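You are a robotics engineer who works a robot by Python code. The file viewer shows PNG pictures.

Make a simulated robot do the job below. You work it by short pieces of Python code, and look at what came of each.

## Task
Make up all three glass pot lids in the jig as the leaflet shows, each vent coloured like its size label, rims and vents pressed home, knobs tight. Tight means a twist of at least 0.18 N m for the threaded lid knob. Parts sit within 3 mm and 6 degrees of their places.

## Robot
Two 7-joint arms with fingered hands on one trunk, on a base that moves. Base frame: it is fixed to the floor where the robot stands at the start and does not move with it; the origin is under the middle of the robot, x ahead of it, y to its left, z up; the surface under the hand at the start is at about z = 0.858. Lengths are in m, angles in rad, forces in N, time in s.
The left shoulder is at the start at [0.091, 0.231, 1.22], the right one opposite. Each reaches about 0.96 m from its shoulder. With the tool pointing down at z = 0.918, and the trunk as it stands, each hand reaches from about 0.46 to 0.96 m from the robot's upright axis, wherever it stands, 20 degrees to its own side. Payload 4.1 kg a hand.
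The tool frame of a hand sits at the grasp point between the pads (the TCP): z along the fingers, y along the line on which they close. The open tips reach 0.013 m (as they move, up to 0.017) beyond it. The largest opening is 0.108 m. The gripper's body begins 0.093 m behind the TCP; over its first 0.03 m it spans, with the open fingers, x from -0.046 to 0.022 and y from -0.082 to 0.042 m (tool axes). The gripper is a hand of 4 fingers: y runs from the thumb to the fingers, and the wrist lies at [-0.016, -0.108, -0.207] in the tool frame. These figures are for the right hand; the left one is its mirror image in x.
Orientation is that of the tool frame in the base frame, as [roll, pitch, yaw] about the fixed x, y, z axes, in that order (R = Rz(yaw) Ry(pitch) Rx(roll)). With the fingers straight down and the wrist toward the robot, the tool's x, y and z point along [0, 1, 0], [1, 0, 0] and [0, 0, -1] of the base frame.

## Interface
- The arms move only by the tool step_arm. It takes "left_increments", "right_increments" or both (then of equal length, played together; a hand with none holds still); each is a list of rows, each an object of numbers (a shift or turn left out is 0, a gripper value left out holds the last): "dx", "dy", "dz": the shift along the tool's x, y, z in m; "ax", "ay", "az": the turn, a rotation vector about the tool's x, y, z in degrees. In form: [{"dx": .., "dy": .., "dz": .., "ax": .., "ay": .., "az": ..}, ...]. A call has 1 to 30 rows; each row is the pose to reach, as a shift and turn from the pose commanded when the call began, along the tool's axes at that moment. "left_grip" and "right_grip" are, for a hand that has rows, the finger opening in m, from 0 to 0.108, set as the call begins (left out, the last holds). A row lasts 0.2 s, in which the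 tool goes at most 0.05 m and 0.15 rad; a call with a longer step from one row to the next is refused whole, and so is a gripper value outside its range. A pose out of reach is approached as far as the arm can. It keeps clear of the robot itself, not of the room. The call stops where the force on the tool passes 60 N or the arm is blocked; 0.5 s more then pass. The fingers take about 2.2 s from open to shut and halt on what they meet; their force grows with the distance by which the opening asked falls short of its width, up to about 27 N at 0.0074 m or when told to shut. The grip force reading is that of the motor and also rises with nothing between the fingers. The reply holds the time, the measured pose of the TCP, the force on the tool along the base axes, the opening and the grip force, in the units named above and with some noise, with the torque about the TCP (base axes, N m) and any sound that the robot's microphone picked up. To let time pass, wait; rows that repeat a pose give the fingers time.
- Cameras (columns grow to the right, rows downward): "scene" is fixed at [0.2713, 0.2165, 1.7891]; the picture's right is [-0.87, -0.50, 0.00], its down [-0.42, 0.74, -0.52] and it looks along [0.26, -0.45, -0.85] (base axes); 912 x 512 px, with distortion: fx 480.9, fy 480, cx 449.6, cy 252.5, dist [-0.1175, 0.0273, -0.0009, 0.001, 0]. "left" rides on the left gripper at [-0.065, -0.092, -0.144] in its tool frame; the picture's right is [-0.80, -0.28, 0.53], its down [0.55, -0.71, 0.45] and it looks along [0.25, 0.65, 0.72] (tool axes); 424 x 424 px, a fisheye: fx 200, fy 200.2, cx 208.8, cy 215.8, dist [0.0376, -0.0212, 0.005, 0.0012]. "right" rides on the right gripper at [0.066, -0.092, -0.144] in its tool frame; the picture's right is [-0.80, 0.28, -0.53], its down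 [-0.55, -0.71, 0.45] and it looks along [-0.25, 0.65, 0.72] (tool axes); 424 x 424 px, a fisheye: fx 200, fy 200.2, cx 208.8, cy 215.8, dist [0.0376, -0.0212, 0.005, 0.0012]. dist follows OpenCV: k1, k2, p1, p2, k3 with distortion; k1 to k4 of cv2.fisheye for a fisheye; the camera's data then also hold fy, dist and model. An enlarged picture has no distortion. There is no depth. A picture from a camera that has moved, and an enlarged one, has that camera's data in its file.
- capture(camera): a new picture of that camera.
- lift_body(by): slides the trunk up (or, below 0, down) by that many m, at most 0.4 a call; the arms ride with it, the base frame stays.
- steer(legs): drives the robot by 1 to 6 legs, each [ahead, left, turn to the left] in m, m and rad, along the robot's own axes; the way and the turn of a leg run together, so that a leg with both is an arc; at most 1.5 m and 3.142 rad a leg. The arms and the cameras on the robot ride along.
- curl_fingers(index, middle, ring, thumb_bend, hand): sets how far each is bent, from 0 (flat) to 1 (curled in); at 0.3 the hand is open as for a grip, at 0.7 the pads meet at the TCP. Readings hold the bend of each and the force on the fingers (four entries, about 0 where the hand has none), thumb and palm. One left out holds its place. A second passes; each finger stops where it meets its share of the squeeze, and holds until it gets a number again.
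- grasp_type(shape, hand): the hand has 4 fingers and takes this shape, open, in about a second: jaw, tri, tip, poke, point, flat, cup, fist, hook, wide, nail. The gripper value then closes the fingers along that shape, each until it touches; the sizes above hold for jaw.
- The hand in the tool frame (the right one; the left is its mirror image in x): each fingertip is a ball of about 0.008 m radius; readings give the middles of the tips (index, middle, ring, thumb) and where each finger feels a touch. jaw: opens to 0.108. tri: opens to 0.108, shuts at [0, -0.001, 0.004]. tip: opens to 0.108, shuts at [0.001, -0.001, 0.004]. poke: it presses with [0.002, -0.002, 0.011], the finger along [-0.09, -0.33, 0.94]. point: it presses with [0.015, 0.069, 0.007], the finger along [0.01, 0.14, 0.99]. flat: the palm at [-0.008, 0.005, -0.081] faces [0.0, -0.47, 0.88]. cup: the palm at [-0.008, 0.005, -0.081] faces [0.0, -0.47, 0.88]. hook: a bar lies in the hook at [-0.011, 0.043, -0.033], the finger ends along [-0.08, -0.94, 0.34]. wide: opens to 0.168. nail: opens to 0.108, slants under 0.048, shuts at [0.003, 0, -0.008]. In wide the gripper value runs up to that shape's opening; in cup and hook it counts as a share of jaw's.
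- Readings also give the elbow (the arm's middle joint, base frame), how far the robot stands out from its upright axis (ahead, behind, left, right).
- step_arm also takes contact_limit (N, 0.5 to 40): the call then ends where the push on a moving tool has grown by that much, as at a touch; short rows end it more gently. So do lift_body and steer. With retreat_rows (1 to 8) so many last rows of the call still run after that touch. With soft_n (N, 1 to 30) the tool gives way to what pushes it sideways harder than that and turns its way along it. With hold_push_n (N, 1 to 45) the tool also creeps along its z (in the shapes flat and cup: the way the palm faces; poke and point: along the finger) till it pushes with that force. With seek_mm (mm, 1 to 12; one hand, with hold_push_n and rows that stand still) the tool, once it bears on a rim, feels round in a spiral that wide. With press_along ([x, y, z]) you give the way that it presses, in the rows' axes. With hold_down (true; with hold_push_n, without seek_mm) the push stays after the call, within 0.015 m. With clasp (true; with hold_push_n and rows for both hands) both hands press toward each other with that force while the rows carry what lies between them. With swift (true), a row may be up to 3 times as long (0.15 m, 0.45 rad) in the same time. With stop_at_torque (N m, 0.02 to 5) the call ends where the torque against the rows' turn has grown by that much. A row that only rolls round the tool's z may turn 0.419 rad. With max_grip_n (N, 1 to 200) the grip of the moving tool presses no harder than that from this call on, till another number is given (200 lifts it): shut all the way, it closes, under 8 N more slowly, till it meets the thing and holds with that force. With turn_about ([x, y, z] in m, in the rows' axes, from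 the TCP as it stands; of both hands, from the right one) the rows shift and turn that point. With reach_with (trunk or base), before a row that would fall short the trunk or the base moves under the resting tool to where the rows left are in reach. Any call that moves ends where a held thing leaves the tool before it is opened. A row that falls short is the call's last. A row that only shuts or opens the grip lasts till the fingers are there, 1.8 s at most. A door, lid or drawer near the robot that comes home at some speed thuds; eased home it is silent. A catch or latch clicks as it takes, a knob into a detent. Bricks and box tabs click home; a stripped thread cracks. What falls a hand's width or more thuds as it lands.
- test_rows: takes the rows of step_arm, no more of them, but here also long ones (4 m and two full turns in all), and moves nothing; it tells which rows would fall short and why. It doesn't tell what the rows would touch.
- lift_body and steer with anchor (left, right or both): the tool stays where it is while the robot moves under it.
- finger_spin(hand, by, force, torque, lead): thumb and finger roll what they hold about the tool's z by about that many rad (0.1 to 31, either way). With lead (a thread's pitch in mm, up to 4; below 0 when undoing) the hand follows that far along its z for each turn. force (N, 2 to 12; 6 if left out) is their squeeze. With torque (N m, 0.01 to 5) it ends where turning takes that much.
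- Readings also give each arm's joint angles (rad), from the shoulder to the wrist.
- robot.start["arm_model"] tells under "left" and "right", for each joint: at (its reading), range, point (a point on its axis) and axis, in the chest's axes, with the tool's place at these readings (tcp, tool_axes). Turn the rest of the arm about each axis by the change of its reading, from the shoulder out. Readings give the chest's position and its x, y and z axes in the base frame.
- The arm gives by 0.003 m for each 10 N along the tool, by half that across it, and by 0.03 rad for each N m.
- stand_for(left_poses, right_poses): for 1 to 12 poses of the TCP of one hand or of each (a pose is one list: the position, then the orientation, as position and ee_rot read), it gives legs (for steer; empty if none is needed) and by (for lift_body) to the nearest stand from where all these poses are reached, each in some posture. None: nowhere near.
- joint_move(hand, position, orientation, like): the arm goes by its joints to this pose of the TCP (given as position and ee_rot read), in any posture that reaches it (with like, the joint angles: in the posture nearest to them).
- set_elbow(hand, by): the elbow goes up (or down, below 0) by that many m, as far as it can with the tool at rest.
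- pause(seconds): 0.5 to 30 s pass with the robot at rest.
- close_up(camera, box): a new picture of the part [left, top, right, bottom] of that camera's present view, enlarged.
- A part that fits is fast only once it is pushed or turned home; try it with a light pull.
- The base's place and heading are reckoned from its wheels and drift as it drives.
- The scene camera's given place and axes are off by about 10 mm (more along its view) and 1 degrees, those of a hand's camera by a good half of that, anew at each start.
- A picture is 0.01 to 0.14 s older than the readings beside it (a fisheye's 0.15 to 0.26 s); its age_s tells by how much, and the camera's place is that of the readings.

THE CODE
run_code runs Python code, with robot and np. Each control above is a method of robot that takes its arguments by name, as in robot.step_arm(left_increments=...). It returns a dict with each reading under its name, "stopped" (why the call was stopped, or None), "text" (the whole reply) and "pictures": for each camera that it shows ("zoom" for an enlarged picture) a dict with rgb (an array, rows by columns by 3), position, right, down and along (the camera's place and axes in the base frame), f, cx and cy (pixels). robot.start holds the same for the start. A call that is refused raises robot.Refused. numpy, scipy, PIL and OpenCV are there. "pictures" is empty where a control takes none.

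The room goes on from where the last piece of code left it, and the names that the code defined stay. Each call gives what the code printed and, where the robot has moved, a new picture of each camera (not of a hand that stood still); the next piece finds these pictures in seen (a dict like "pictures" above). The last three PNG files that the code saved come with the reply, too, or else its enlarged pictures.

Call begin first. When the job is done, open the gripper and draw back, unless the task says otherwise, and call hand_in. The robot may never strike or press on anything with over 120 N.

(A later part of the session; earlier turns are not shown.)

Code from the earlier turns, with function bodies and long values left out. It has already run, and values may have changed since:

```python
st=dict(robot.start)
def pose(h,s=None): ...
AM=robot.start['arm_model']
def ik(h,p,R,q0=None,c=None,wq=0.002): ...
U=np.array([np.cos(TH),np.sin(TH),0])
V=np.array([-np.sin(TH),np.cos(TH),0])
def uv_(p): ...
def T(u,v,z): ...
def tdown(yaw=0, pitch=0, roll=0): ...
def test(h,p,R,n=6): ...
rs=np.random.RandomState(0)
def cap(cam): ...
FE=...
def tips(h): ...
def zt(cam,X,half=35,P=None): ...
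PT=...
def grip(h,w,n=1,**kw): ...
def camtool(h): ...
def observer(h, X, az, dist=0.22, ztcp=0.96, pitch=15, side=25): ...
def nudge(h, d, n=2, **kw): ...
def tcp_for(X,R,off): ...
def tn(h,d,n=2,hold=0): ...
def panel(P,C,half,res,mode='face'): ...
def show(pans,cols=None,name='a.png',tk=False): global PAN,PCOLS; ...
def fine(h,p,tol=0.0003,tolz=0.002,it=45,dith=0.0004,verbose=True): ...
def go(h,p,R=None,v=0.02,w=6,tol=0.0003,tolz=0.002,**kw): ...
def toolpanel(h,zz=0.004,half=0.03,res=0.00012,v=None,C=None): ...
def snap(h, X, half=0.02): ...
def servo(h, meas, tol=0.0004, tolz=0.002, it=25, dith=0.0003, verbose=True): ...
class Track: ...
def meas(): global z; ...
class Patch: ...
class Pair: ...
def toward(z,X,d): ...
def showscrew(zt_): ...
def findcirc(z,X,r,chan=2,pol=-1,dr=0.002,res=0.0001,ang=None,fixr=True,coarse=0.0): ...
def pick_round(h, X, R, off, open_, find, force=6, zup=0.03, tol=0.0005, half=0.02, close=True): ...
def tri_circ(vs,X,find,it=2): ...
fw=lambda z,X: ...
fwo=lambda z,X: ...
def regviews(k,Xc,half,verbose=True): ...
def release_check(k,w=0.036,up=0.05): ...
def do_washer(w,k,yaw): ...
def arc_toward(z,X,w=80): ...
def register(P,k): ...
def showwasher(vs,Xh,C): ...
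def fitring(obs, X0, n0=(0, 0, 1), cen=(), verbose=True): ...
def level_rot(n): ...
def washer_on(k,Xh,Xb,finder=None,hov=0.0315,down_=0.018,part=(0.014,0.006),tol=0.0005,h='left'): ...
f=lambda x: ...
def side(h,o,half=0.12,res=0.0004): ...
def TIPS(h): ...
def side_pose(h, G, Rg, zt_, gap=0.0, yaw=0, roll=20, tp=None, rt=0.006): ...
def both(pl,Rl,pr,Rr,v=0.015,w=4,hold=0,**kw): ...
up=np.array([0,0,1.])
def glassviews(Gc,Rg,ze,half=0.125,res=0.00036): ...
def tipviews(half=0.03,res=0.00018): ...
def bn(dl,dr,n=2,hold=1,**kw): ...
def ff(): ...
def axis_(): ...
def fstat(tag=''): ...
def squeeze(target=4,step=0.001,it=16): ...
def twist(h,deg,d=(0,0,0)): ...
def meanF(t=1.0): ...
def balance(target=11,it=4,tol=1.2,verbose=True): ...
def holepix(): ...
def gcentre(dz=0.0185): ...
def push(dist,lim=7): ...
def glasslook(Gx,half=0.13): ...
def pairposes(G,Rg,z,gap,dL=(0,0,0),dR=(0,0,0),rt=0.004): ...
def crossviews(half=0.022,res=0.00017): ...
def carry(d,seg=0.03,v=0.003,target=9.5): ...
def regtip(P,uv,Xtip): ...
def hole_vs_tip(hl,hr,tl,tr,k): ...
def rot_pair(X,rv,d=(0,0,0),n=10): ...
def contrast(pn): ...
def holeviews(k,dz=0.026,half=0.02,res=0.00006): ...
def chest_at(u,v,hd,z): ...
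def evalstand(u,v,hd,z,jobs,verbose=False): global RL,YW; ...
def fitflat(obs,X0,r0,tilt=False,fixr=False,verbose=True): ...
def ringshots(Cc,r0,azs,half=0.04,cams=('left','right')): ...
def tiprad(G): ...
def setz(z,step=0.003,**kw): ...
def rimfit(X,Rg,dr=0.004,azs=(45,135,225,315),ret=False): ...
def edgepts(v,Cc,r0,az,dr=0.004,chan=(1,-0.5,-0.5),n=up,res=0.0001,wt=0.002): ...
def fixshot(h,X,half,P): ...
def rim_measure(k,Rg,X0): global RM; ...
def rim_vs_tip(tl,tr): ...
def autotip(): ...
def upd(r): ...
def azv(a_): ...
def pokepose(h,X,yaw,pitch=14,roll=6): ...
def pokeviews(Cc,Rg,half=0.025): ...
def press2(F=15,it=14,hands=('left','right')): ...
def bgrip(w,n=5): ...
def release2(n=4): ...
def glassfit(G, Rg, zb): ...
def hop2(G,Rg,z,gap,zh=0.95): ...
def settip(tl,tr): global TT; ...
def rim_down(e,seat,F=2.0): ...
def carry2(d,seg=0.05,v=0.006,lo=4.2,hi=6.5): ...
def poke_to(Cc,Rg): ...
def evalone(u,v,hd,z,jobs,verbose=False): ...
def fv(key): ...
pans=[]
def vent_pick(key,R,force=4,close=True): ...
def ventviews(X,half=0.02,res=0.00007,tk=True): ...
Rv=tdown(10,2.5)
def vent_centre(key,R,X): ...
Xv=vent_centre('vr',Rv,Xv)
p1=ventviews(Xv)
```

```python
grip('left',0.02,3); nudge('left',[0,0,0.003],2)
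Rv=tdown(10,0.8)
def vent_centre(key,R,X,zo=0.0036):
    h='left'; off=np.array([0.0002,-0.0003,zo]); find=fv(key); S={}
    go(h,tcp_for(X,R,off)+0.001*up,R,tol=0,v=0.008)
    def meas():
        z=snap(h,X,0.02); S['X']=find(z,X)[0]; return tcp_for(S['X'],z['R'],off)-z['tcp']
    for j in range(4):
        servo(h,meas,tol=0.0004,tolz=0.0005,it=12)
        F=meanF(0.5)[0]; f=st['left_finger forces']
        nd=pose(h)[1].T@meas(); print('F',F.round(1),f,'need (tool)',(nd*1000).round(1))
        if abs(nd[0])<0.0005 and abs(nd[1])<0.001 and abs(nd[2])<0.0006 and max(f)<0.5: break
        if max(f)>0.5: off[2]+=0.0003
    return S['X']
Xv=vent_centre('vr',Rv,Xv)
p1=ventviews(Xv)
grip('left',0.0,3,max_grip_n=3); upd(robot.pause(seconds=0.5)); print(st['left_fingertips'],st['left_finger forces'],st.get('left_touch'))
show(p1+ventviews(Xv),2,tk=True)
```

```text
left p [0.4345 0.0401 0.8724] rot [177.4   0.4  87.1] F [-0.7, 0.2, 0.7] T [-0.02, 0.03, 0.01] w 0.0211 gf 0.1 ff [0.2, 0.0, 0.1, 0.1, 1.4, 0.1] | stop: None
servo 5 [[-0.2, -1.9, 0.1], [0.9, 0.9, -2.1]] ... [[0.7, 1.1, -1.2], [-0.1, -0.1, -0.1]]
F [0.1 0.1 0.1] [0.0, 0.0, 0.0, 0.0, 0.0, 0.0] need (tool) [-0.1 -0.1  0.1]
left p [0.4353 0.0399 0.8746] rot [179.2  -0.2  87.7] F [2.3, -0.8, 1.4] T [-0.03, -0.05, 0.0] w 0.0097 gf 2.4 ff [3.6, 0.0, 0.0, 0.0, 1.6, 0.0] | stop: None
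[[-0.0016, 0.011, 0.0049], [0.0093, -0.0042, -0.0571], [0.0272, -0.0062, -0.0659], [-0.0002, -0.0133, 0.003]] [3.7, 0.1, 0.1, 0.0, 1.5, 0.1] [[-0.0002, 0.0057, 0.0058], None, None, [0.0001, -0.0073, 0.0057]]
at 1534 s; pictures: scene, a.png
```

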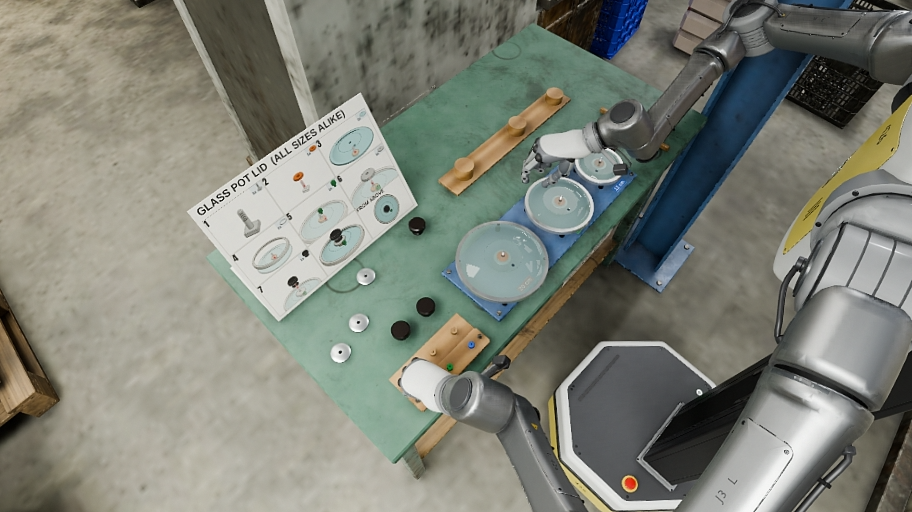

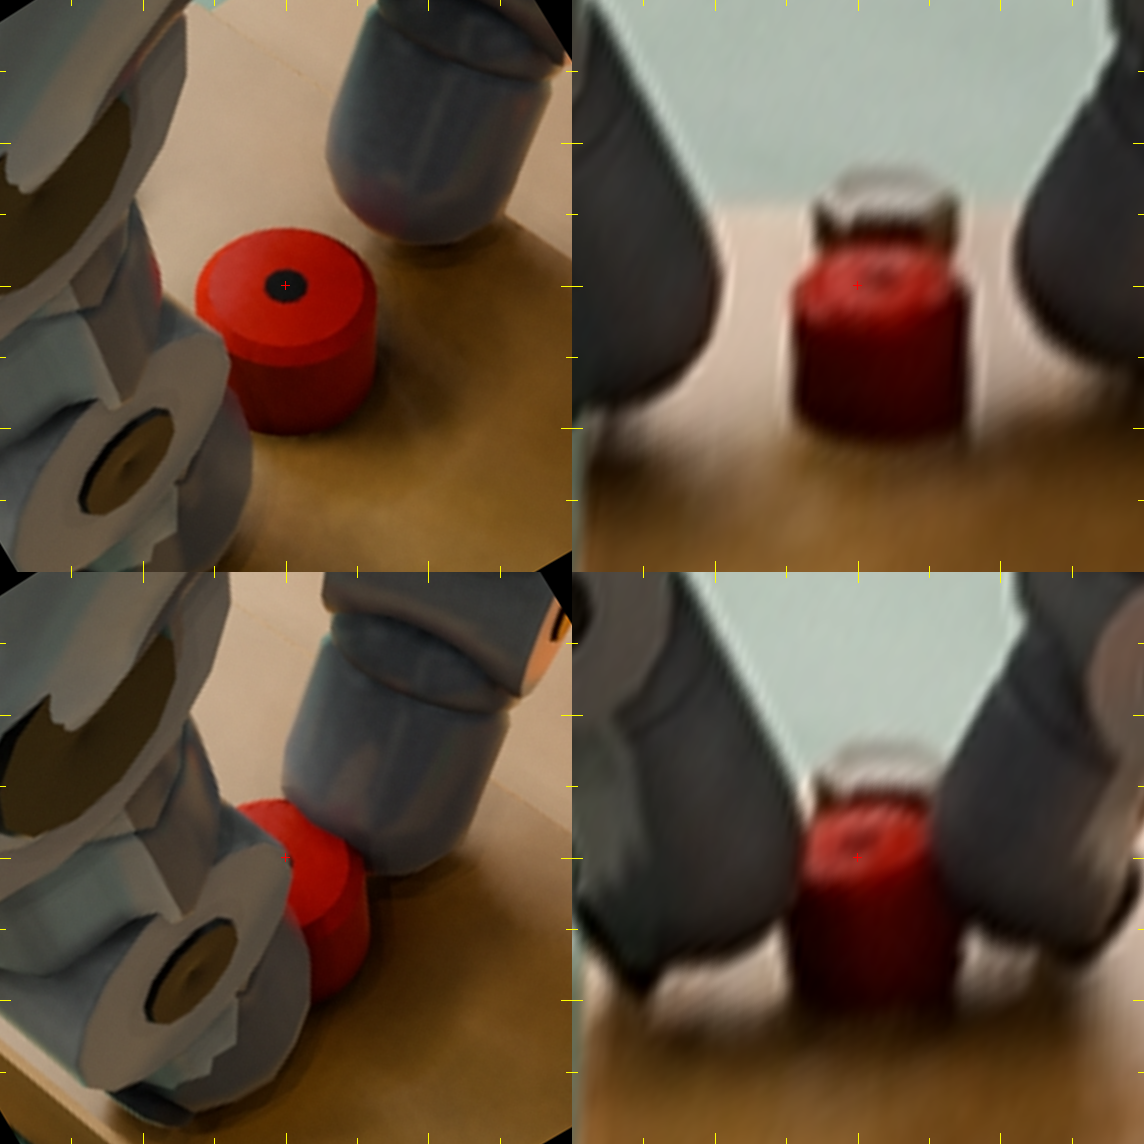

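```python
def lstat(tag=''):
    F=meanF(0.5)[0]; print(tag,'F',(pose('left')[1].T@F).round(1),'ff',[st['left_finger forces'][i] for i in (0,4)],'z %.4f'%pose('left')[0][2],'w',st['left_gripper_width'],'touch',st.get('left_touch')[0],st.get('left_touch')[3]); return F
tn('left',[0,0.001,0],1,1); lstat()
for i in range(5):
    nudge('left',[0,0,-0.0008],1); F=lstat(i)
    if F[2]>6: break
p1=ventviews(Xv)
nudge('left',[0,0,0.003],3); lstat(); nudge('left',[0,0,0.004],3); lstat()
p2=ventviews(Xv+0.004*up); upd(robot.pause(seconds=4)); lstat(); p3=ventviews(Xv+0.004*up)
show([p1[0],p2[0],p3[0],p1[1],p2[1],p3[1]],3,tk=True)
```

```text
F [ 0.2  0.6 -1.2] ff [2.5, 2.3] z 0.8740 w 0.0102 touch [-0.0008, 0.0048, 0.0049] [0.0015, -0.008, 0.0067]
0 F [-0.1  0.1 -2.1] ff [2.6, 3.0] z 0.8737 w 0.0103 touch [-0.0004, 0.0056, 0.0048] [0.0011, -0.0069, 0.006]
1 F [-0.   0.8 -2.4] ff [3.1, 2.9] z 0.8735 w 0.0103 touch [-0.0002, 0.0048, 0.0055] [0.0005, -0.0066, 0.0063]
2 F [ 0.2 -0.1 -4.6] ff [5.1, 3.3] z 0.8732 w 0.0108 touch [-0.001, 0.0072, 0.0085] [0.0018, -0.0081, 0.0047]
3 F [-0.4  0.7 -5.3] ff [5.5, 3.1] z 0.8733 w 0.0101 touch [-0.0013, 0.0076, 0.0082] [0.0007, -0.0072, 0.0056]
4 F [-0.6  1.1 -8.5] ff [9.4, 3.3] z 0.8726 w 0.0113 touch [-0.0015, 0.0099, 0.0098] [0.0011, -0.0077, 0.0052]
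 F [-0.6  1.2 -3.3] ff [4.6, 2.7] z 0.8729 w 0.0104 touch [-0.0011, 0.007, 0.0074] [0.0008, -0.0066, 0.004]
 F [-0.1 -0.7 -0.4] ff [1.7, 1.6] z 0.8771 w 0.0104 touch [0.0018, 0.0044, 0.0057] [0.0012, -0.0077, 0.0067]
 F [-0.4 -0.2 -0.7] ff [1.6, 1.8] z 0.8771 w 0.0105 touch [0.0008, 0.0043, 0.0059] [-0.0002, -0.0073, 0.0061]
at 1552 s; pictures: scene, a.png
```

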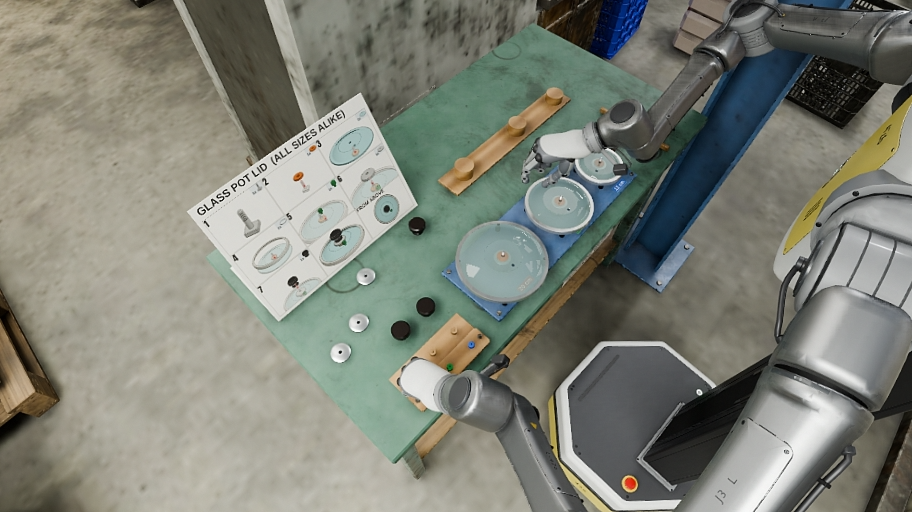

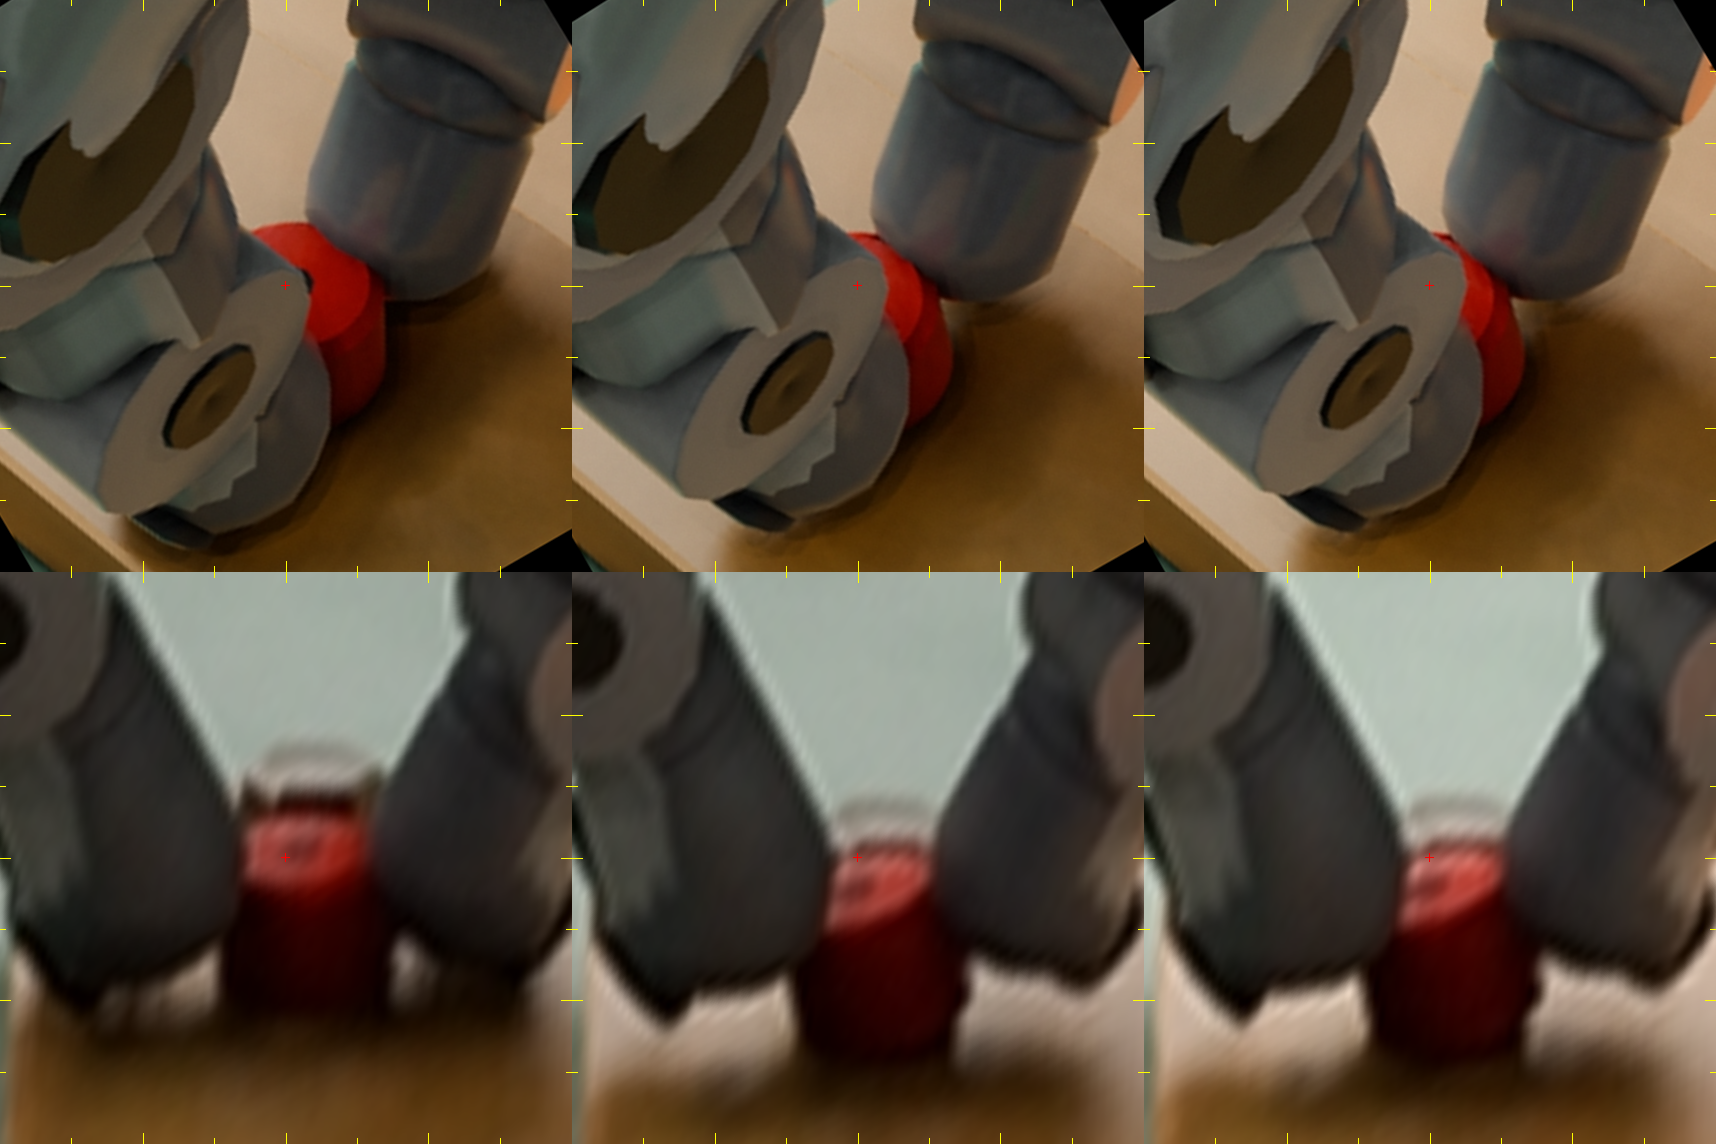

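```python
nudge('left',[0,0,-0.003],3); grip('left',0.018,3); nudge('left',[0,0,0.003],2)
Rv=tdown(10,3.7)
def vent_grip(key,R,X,force=4):
    h='left'; off=np.array([0.0002,-0.0009,0.0042]); find=fv(key); S={}
    go(h,tcp_for(X,R,off)+0.001*up,R,tol=0,v=0.008)
    def meas():
        z=snap(h,X,0.02); S['X']=find(z,X)[0]; return tcp_for(S['X'],z['R'],off)-z['tcp']
    servo(h,meas,tol=0.0004,tolz=0.0005,it=14); lstat('open')
    grip(h,0.0,3,max_grip_n=1.2); lstat('light')
    for i in range(7):
        nudge(h,[0,0,-0.0008],1); F=lstat(i)
        if F[2]>6: break
    grip(h,0.0,3,max_grip_n=force); lstat('tight')
    return S['X']
Xv=vent_grip('vr',Rv,Xv)
p1=ventviews(Xv); show(p1,tk=True)
```

```text
left p [0.4377 0.039  0.8751] rot [179.1  -0.2  87.7] F [0.4, -0.4, -0.1] T [0.0, -0.01, -0.01] w 0.0176 gf 0.2 ff [0.0, 0.0, 0.0, 0.0, 0.0, 0.0] | stop: None
servo 10 [[0.5, 0.9, -0.2], [0.1, 0.3, -0.8]] ... [[-1.1, -0.4, 0.2], [-0.0, -0.3, 0.4]]
open F [-0.1  0.3 -3.7] ff [0.0, 4.5] z 0.8737 w 0.019 touch None [-0.003, -0.0197, 0.0134]
left p [0.4357 0.0402 0.874 ] rot [176.4  -0.1  87.1] F [-0.9, -0.8, 5.5] T [0.0, 0.08, -0.02] w 0.008 gf 0.9 ff [2.2, 0.1, 0.0, 0.0, 5.2, 0.0] | stop: None
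light F [ 0.3  0.2 -5.4] ff [2.3, 5.2] z 0.8740 w 0.008 touch [0.0, 0.0058, 0.0067] [-0.0034, -0.0157, 0.0119]
0 F [ 0.3 -0.2 -5. ] ff [2.3, 5.2] z 0.8740 w 0.008 touch [0.0005, 0.0058, 0.0061] [-0.0032, -0.017, 0.012]
1 F [ 0.4 -0.4 -5.8] ff [2.1, 6.0] z 0.8740 w 0.008 touch [0.0001, 0.0057, 0.0059] [-0.0031, -0.016, 0.012]
2 F [ 0.6  0.5 -7. ] ff [2.9, 7.2] z 0.8739 w 0.0081 touch [0.0009, 0.0071, 0.0062] [-0.0029, -0.0163, 0.0128]
left p [0.4354 0.0405 0.8735] rot [176.4  -0.1  87.1] F [0.2, 0.4, 7.3] T [-0.03, 0.08, -0.04] w 0.0095 gf 3.7 ff [4.8, 0.0, 0.0, 0.0, 8.7, 0.1] | stop: None
tight F [ 0.8  0.4 -7.1] ff [4.7, 9.5] z 0.8738 w 0.0086 touch [-0.0003, 0.0059, 0.0052] [-0.0031, -0.0127, 0.0111]
at 1574 s; pictures: scene, a.png
```

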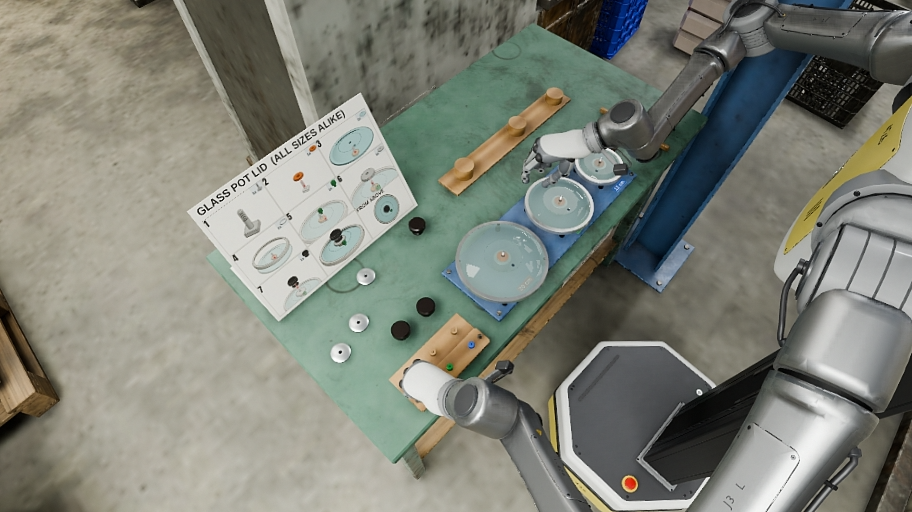

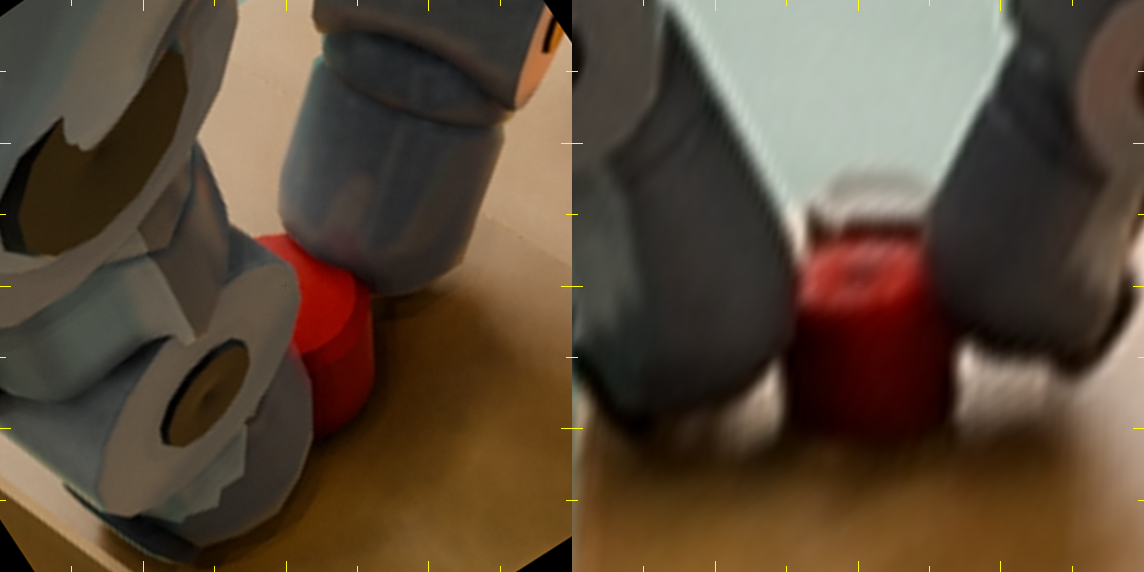

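```python
nudge('left',[0,0,0.003],3); lstat(); nudge('left',[0,0,0.003],3); lstat()
p2=ventviews(Xv+0.004*up); upd(robot.pause(seconds=6)); lstat(); p3=ventviews(Xv+0.004*up)
show([p2[0],p3[0],p2[1],p3[1]],2,tk=True)
```

```text
F [ 0.1  0.4 -0.8] ff [3.3, 2.3] z 0.8741 w 0.0067 touch [0.0001, 0.0068, 0.0074] [-0.0004, -0.0064, 0.0057]
 F [-0.1  0.1 -0.9] ff [2.2, 2.7] z 0.8771 w 0.0057 touch [-0.0001, 0.0052, 0.0069] [-0.0003, -0.0055, 0.0081]
 F [ 0.3 -0.3 -1.7] ff [2.0, 2.6] z 0.8771 w 0.0051 touch [0.0005, 0.005, 0.0072] [-0.0006, -0.0059, 0.0077]
at 1585 s; pictures: scene, left, a.png
```

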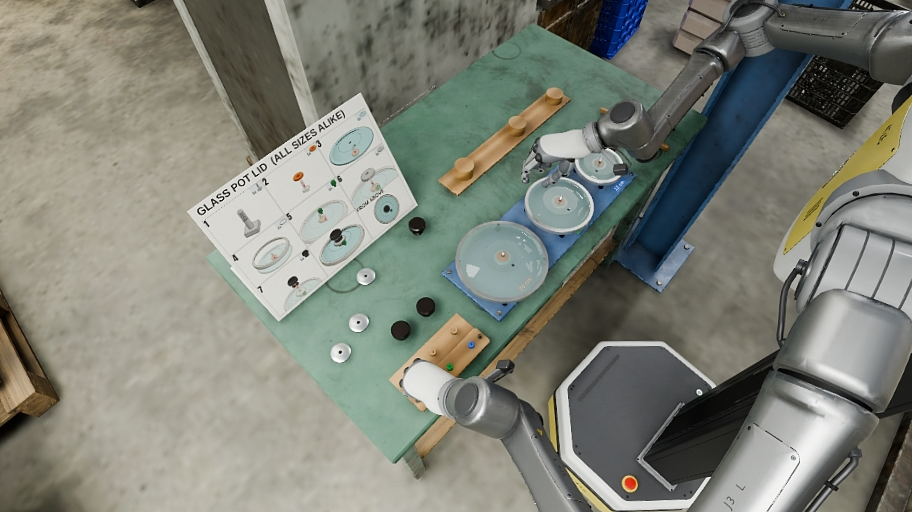

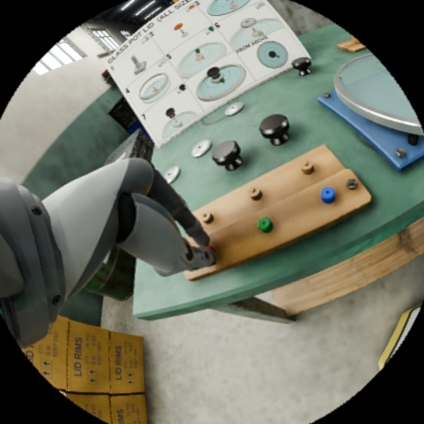

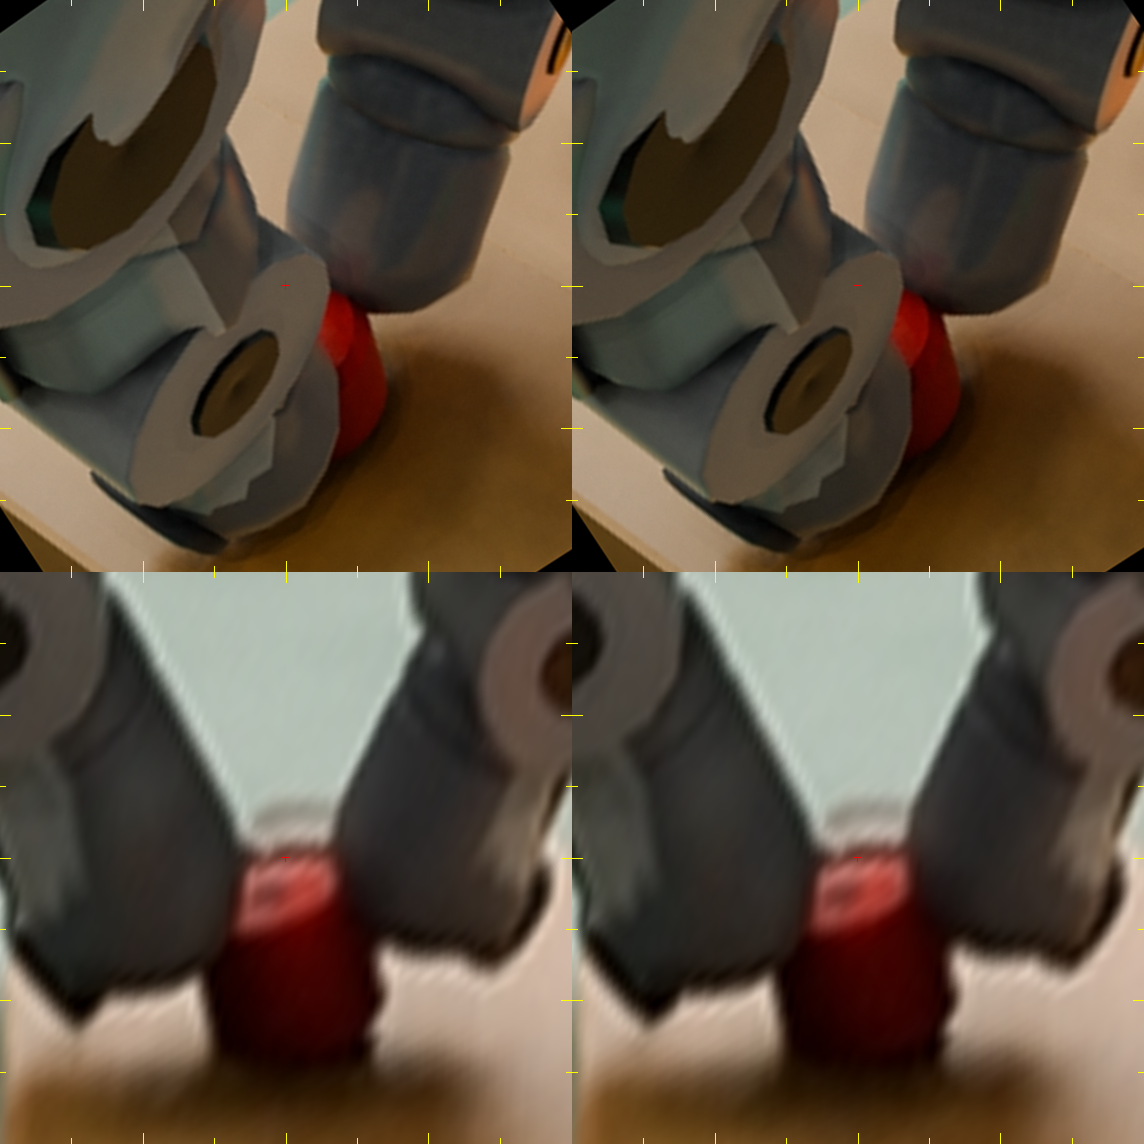

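```python
grip('left',0.02,3); go('left',pose('left')[0]+0.05*up,tol=0,v=0.01)
def Rside(h,az,roll=68): return tdown(az-90,0,roll) if h=='left' else tdown(az+90,0,-roll)
def best_ik(h,p,R,c=None,n=12,q0=None):
    rng=np.array(AM[h]['range']); out=[]
    for i in range(n):
        s0=rng[:,0]+(rng[:,1]-rng[:,0])*(0.15+0.7*rs.rand(7)) if i or q0 is None else np.array(q0)
        q,e,pts=ik(h,p,R,s0,c); m=min(np.minimum(q-rng[:,0],rng[:,1]-q).min(),q[3]-0.3,1.9-q[1])-e*20
        out.append((m,q,pts))
    return max(out,key=lambda o:o[0])
for h in ('left','right'):
    for name,X in (('vr',PT['vr']),('vb',PT['vb']),('P20',FE['P20']-0.03*U+0.016*up),('P12',FE['P12']-0.015*U+0.027*V+0.016*up)):
        for az in (-25,0,25):
            R=Rside(h,az); q,e,pts=ik(h,X,R,np.array([0.5,0.9,-1.0,1.8,0.3,-0.7,1.2]))
            print(h,name,az,q.round(2),round(e,3),'elb',uv_(pts[3]).round(2),'wr',uv_(pts[5]).round(2))
show(ventviews(Xv),tk=True)
```

```text
left p [0.4359 0.0409 0.8767] rot [176.2   0.1  87.1] F [0.5, 0.3, 0.4] T [-0.03, -0.02, -0.02] w 0.0213 gf 0.1 ff [0.1, 0.0, 0.0, 0.1, 0.0, 0.0] | stop: None
left vr -25 [-0.    1.08 -0.94  0.93 -0.01  1.28 -0.76] 0.0 elb [0.09 0.2  1.21] wr [0.29 0.31 0.96]
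left vr 0 [-0.35  0.93 -0.43  1.29 -0.09  0.79 -0.67] 0.0 elb [-0.02  0.18  1.18] wr [0.23 0.24 0.96]
left vr 25 [ 0.35  1.27 -1.74  1.38 -1.57 -1.09  1.72] 0.0 elb [0.16 0.23 1.28] wr [0.2  0.15 0.96]
left vb -25 [-0.14  1.03 -0.78  1.34 -0.17  0.9  -0.7 ] 0.0 elb [0.05 0.2  1.2 ] wr [0.29 0.18 0.96]
left vb 0 [ 0.61  1.19 -2.    1.43 -1.81 -1.07  1.71] 0.0 elb [0.23 0.2  1.28] wr [0.23 0.12 0.96]
left vb 25 [ 0.27  1.15 -1.6   1.6  -1.42 -1.04  1.32] 0.0 elb [0.15 0.21 1.24] wr [0.2  0.03 0.96]
left P20 -25 [-0.02  0.88 -0.83  1.65 -0.42  0.44 -0.44] 0.0 elb [0.09 0.16 1.15] wr [0.34 0.   1.  ]
left P20 0 [ 0.52  1.04 -1.65  1.71 -1.5  -0.74  1.19] 0.0 elb [0.23 0.17 1.23] wr [ 0.28 -0.07  1.  ]
left P20 25 [ 0.32  0.85 -1.49  1.78 -1.08 -1.07  0.75] 0.0 elb [0.19 0.13 1.15] wr [ 0.25 -0.16  1.  ]
left P12 -25 [ 0.32  0.26 -1.15  1.38 -0.86 -0.04 -0.05] 0.0 elb [ 0.2  -0.07  1.06] wr [ 0.36 -0.35  0.99]
left P12 0 [ 0.69  0.21 -1.74  1.37 -0.86 -0.94  0.64] 0.0 elb [ 0.31 -0.11  1.12] wr [ 0.29 -0.42  0.99]
left P12 25 [ 0.7  -0.02 -1.8   1.21 -0.59 -1.39  0.69] 0.0 elb [ 0.29 -0.2   1.11] wr [ 0.26 -0.51  0.99]
right vr -25 [ 0.62 -0.4  -1.77  0.83 -0.72 -0.95  0.68] 0.18 elb [ 0.21 -0.42  1.12] wr [ 0.22 -0.1   1.02]
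right vr 0 [ 0.65 -0.4  -1.74  0.72 -0.94 -0.61  0.72] 0.121 elb [ 0.21 -0.41  1.13] wr [ 0.25 -0.11  1.01]
right vr 25 [ 0.67 -0.4  -1.22  0.68 -2.86 -0.01  2.08] 0.078 elb [ 0.23 -0.41  1.14] wr [ 0.3  -0.12  1.  ]
right vb -25 [ 0.53 -0.4  -1.77  0.76 -0.78 -1.08  0.68] 0.081 elb [ 0.18 -0.42  1.11] wr [ 0.21 -0.11  0.99]
right vb 0 [ 0.55 -0.4  -1.73  0.63 -1.05 -0.72  0.76] 0.019 elb [ 0.19 -0.42  1.11] wr [ 0.23 -0.12  0.97]
right vb 25 [ 0.93 -0.33 -2.12  0.67 -1.16 -0.53  1.35] 0.0 elb [ 0.28 -0.43  1.17] wr [ 0.29 -0.17  0.96]
right P20 -25 [ 0.72 -0.13 -1.85  1.15 -0.58 -1.36  0.67] 0.0 elb [ 0.26 -0.51  1.12] wr [ 0.25 -0.2   1.  ]
right P20 0 [ 0.72  0.11 -1.79  1.33 -0.84 -0.9   0.62] 0.0 elb [ 0.28 -0.6   1.12] wr [ 0.28 -0.28  1.  ]
right P20 25 [ 0.39  0.19 -1.26  1.34 -0.86 -0.05 -0.02] 0.0 elb [ 0.19 -0.64  1.06] wr [ 0.34 -0.35  1.  ]
right P12 -25 [ 0.42  0.74 -1.54  1.68 -1.05 -0.99  0.74] 0.0 elb [ 0.18 -0.83  1.14] wr [ 0.26 -0.55  0.99]
right P12 0 [-0.1   0.56 -0.71  1.66 -0.72  0.08 -0.27] 0.0 elb [ 0.01 -0.79  1.08] wr [ 0.29 -0.64  0.99]
right P12 25 [ 0.17  0.81 -0.98  1.54 -0.42  0.45 -0.42] 0.0 elb [ 0.1  -0.86  1.14] wr [ 0.36 -0.71  0.99]
at 1590 s; pictures: scene, left, a.png
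```

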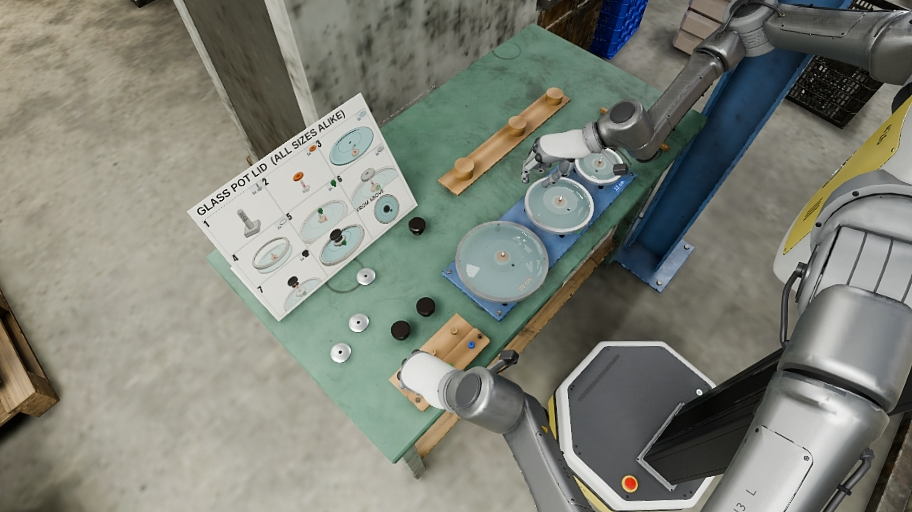

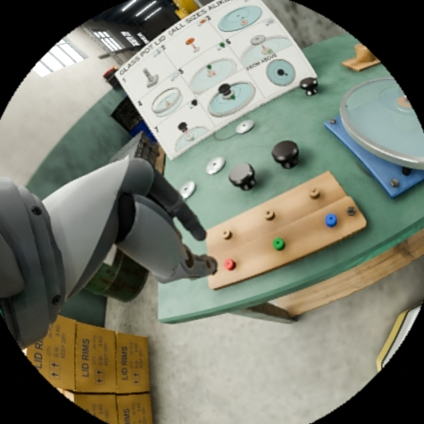

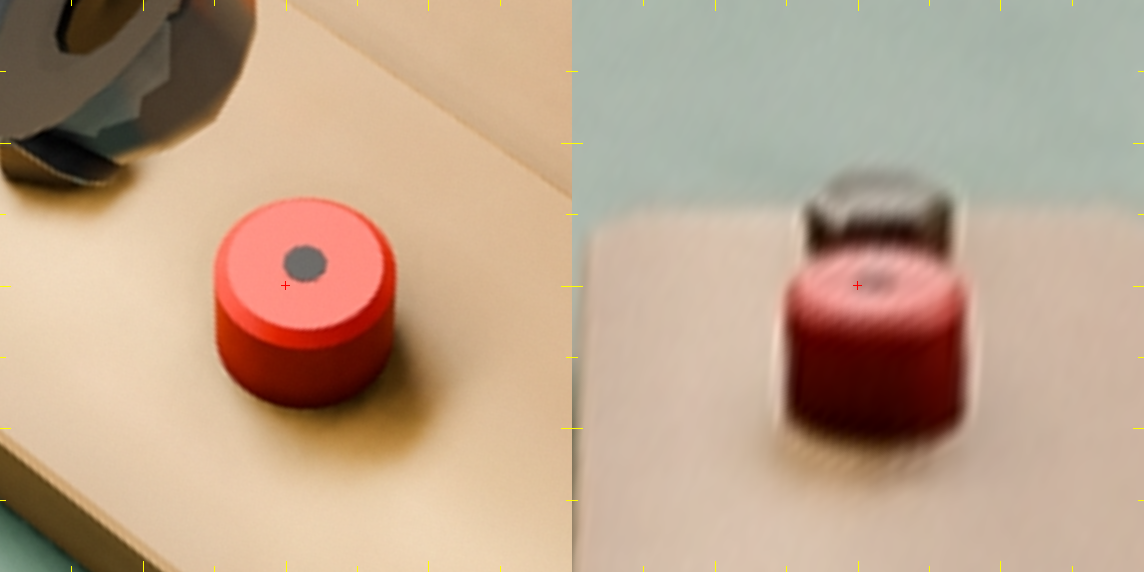

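```python
X=PT['vg']; v=snap('left',X,0.1); pn=panel(v,np.r_[X[:2],0.8635],0.11,0.0002,'top'); show([pn],tk=True)
PT['vr'][2]=PT['vg'][2]=PT['vb'][2]=0.8699
R=Rside('left',35,66); test('left',PT['vr']+0.08*up,R,n=16)
for az,dist in ((85,0.24),(95,0.24),(85,0.3)):
    p,R_=observer('right',PT['vr'],az,dist=dist,ztcp=0.965); test('right',p,R_,n=10)
print(uv_(PT['vr']),uv_(PT['vg']),uv_(PT['vb']),uv_(Xv))
```

```text
[0.4171 0.135  0.9499] every row is in reach | q [-0.26  1.34 -0.81  1.72 -1.51 -0.71  1.43] 0.0001 elb [0.04 0.25 1.3 ]
[ 0.518  -0.0246  0.965 ] every row is in reach | q [ 1.25 -0.11 -1.84  1.09  0.21 -0.39  1.42] 0.0 elb [ 0.38 -0.47  1.26]
[ 0.5441 -0.0047  0.965 ] every row is in reach | q [ 1.34 -0.22 -2.02  0.77  0.25  0.    1.51] 0.0001 elb [ 0.37 -0.43  1.28]
[ 0.5127 -0.0844  0.965 ] every row is in reach | q [ 1.22  0.06 -1.82  1.3   0.11 -0.45  1.45] 0.0 elb [ 0.39 -0.54  1.26]
[0.4171 0.135  0.8699] [0.4169 0.0713 0.8699] [0.4165 0.0079 0.8699] [0.4158 0.1354 0.8699]
at 1590 s; pictures: scene, a.png
```

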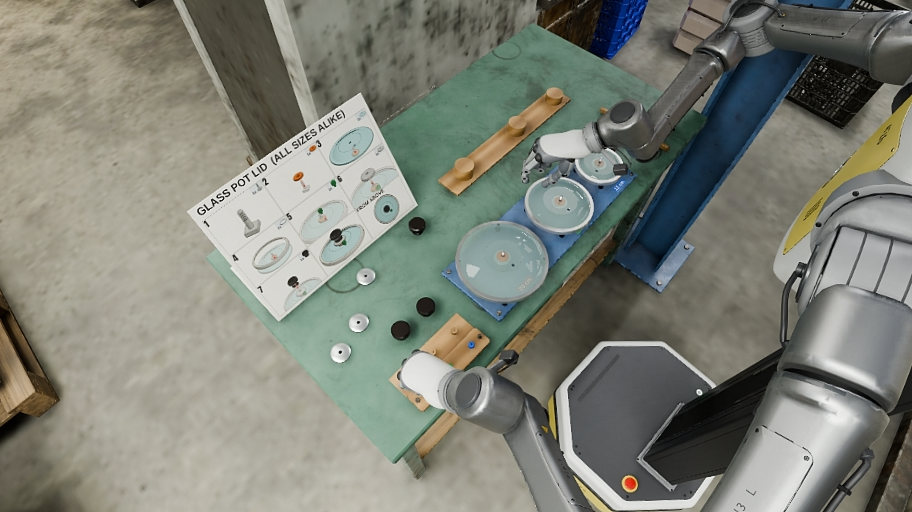

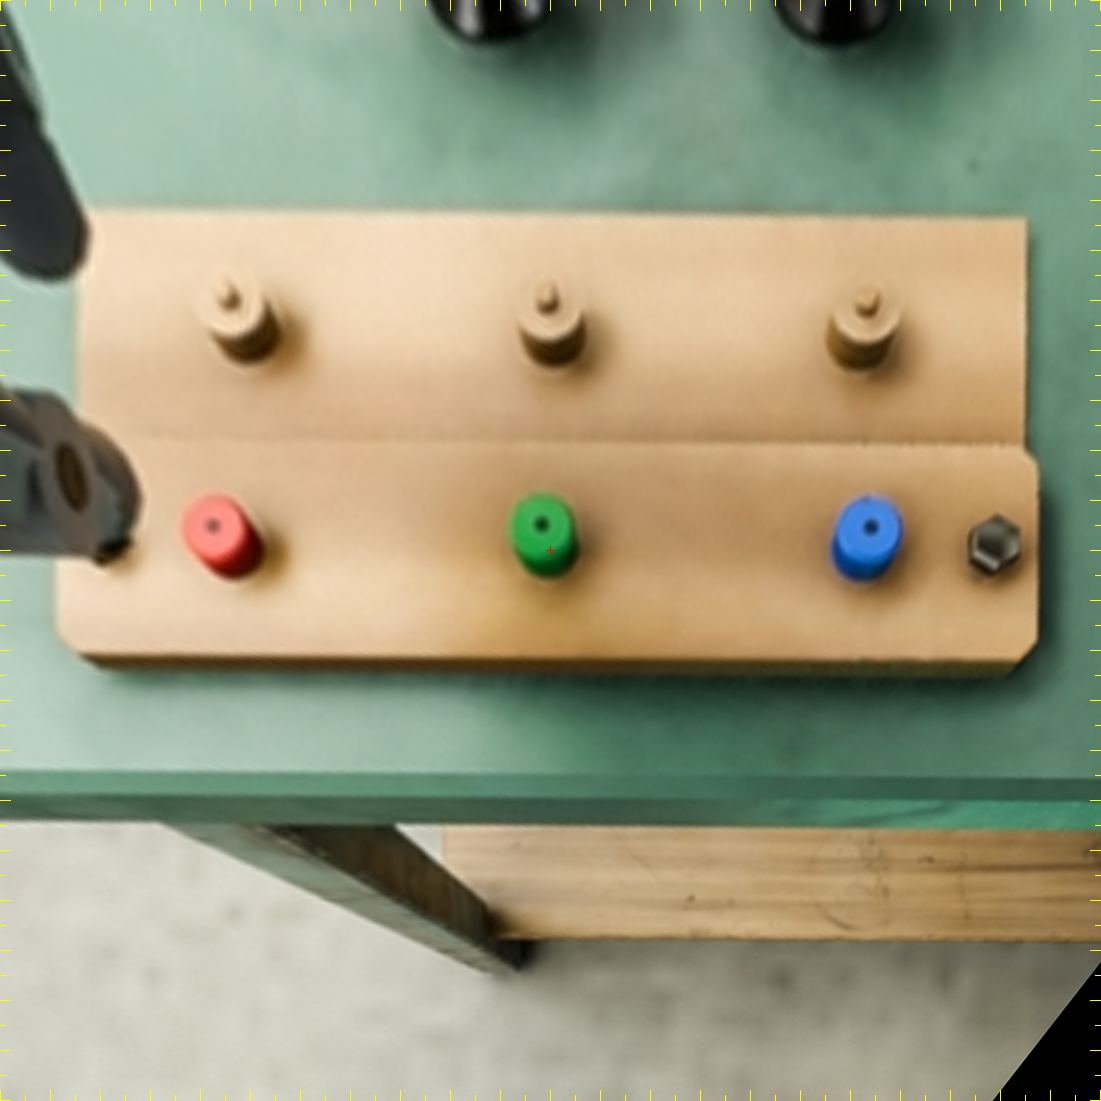

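```python
Rs=Rside('left',30,66)
go('left',PT['vr']+0.09*up,tol=0,v=0.015)
go('left',PT['vr']+0.08*up,Rs,tol=0,w=5); print(st['left_joint angles'],uv_(np.array(st['left_elbow'])))
p,R_=observer('right',PT['vr'],88,dist=0.27,ztcp=0.965); go('right',p,R_,tol=0,v=0.025); print(st['right_joint angles'])
grip('left',0.02,3)
go('left',PT['vr']+0.025*up,Rs,tol=0,v=0.01,contact_limit=3)
print(uv_(tips('left')[0]),uv_(tips('left')[3]),uv_(pose('left')[0]+pose('left')[1]@camtool('left')[0]))
X=PT['vr']+0.012*up
vs=[snap(h,X,0.045) for h in ('left','right')]; show([panel(v,X,0.045,0.00015) for v in vs],tk=True)
```

```text
[-0.522, 0.426, 0.26, 1.686, -1.227, 0.445, 0.33] [-0.1066  0.0374  1.1037]
[1.265, -0.042, -1.838, 1.154, 0.213, -0.346, 1.388]
left p [0.4361 0.0406 0.9509] rot [-179.5  -65.8   17.1] F [0.9, 0.3, 0.6] T [0.01, -0.02, -0.02] w 0.0213 gf 0.0 ff [0.0, 0.1, 0.0, 0.0, 0.0, 0.0] | stop: None
[0.4274 0.1216 0.8927] [0.4092 0.1538 0.8956] [0.2205 0.1474 0.8917]
at 1603 s; pictures: scene, right, left, a.png
```

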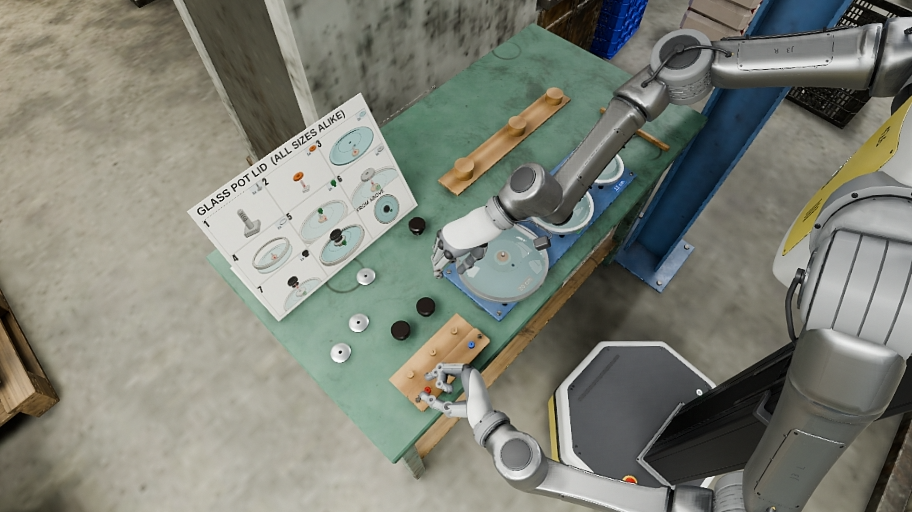

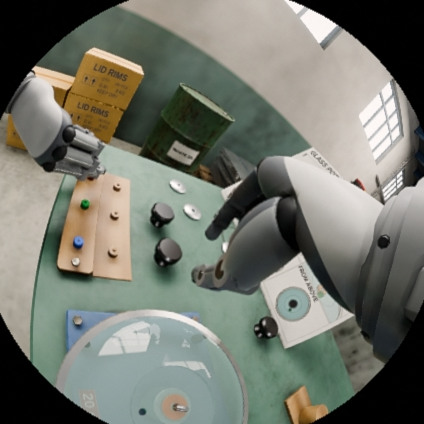

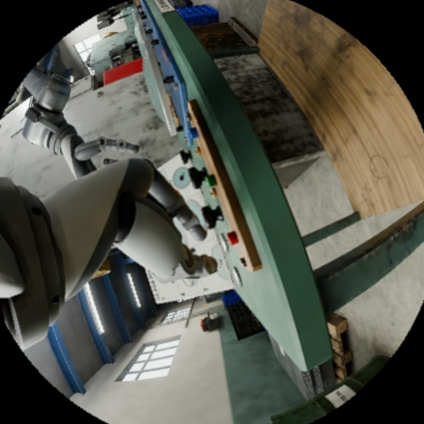

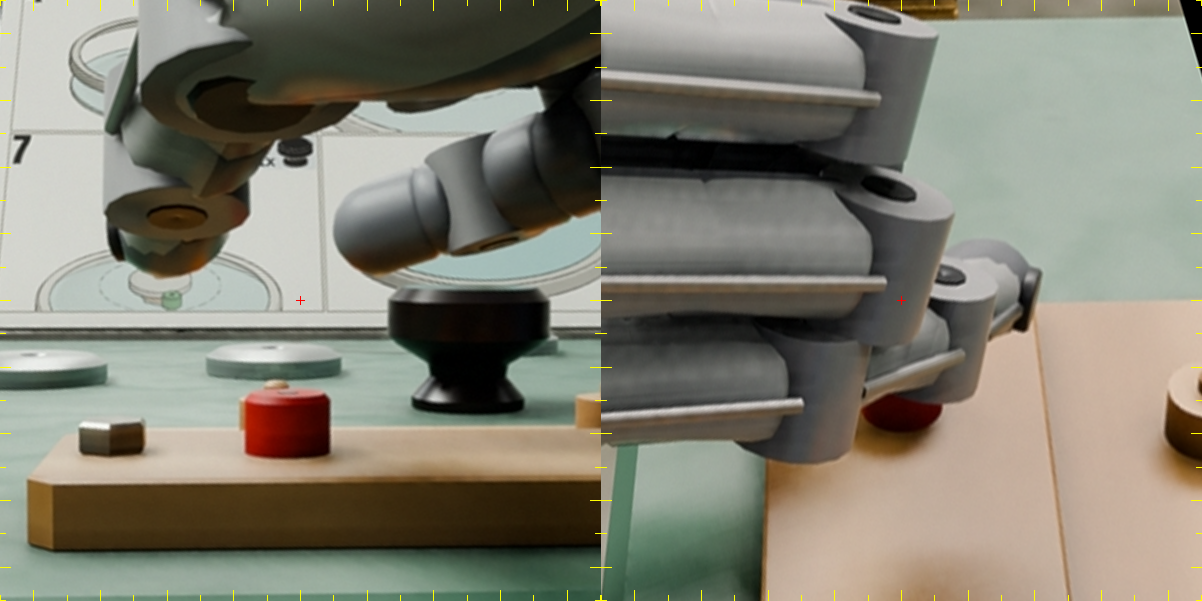

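```python
P0=np.array([-0.0008,-0.0010,0.0042])
Xv=T(0.4165,0.1352,0.8699)
Rs=Rside('left',30,68)
def sidepose(X,R,z): return np.r_[X[:2],z]-R@P0
go('left',sidepose(Xv,Rs,0.873),Rs,tol=0,v=0.004,contact_limit=2.5)
fine('left',sidepose(Xv,Rs,0.8705),tol=0.0005,tolz=0.0008,it=12)
def sceneshot(X,half=0.03,res=0.0001):
    P=cap('scene'); z=zt('scene',X,max(26,481*half*1.2/np.linalg.norm(X-P['position'])),P); return panel(z,X,half,res,'top')
def sideviews(X,half=0.025,res=0.00008):
    v=snap('left',X,half); return [panel(v,X,half,res,'elev'),sceneshot(X+SO,half,res)]
SO=np.zeros(3); lstat()
show(sideviews(Xv,0.04,0.00013),tk=True)
```

```text
fine 11 [-0.08  0.8  -0.42]
 F [-0.3  0.2  0.3] ff [0.1, 0.0] z 0.8723 w 0.0213 touch [-0.0001, 0.0051, 0.0067] [0.0006, -0.006, 0.008]
at 1615 s; pictures: scene, left, a.png
```

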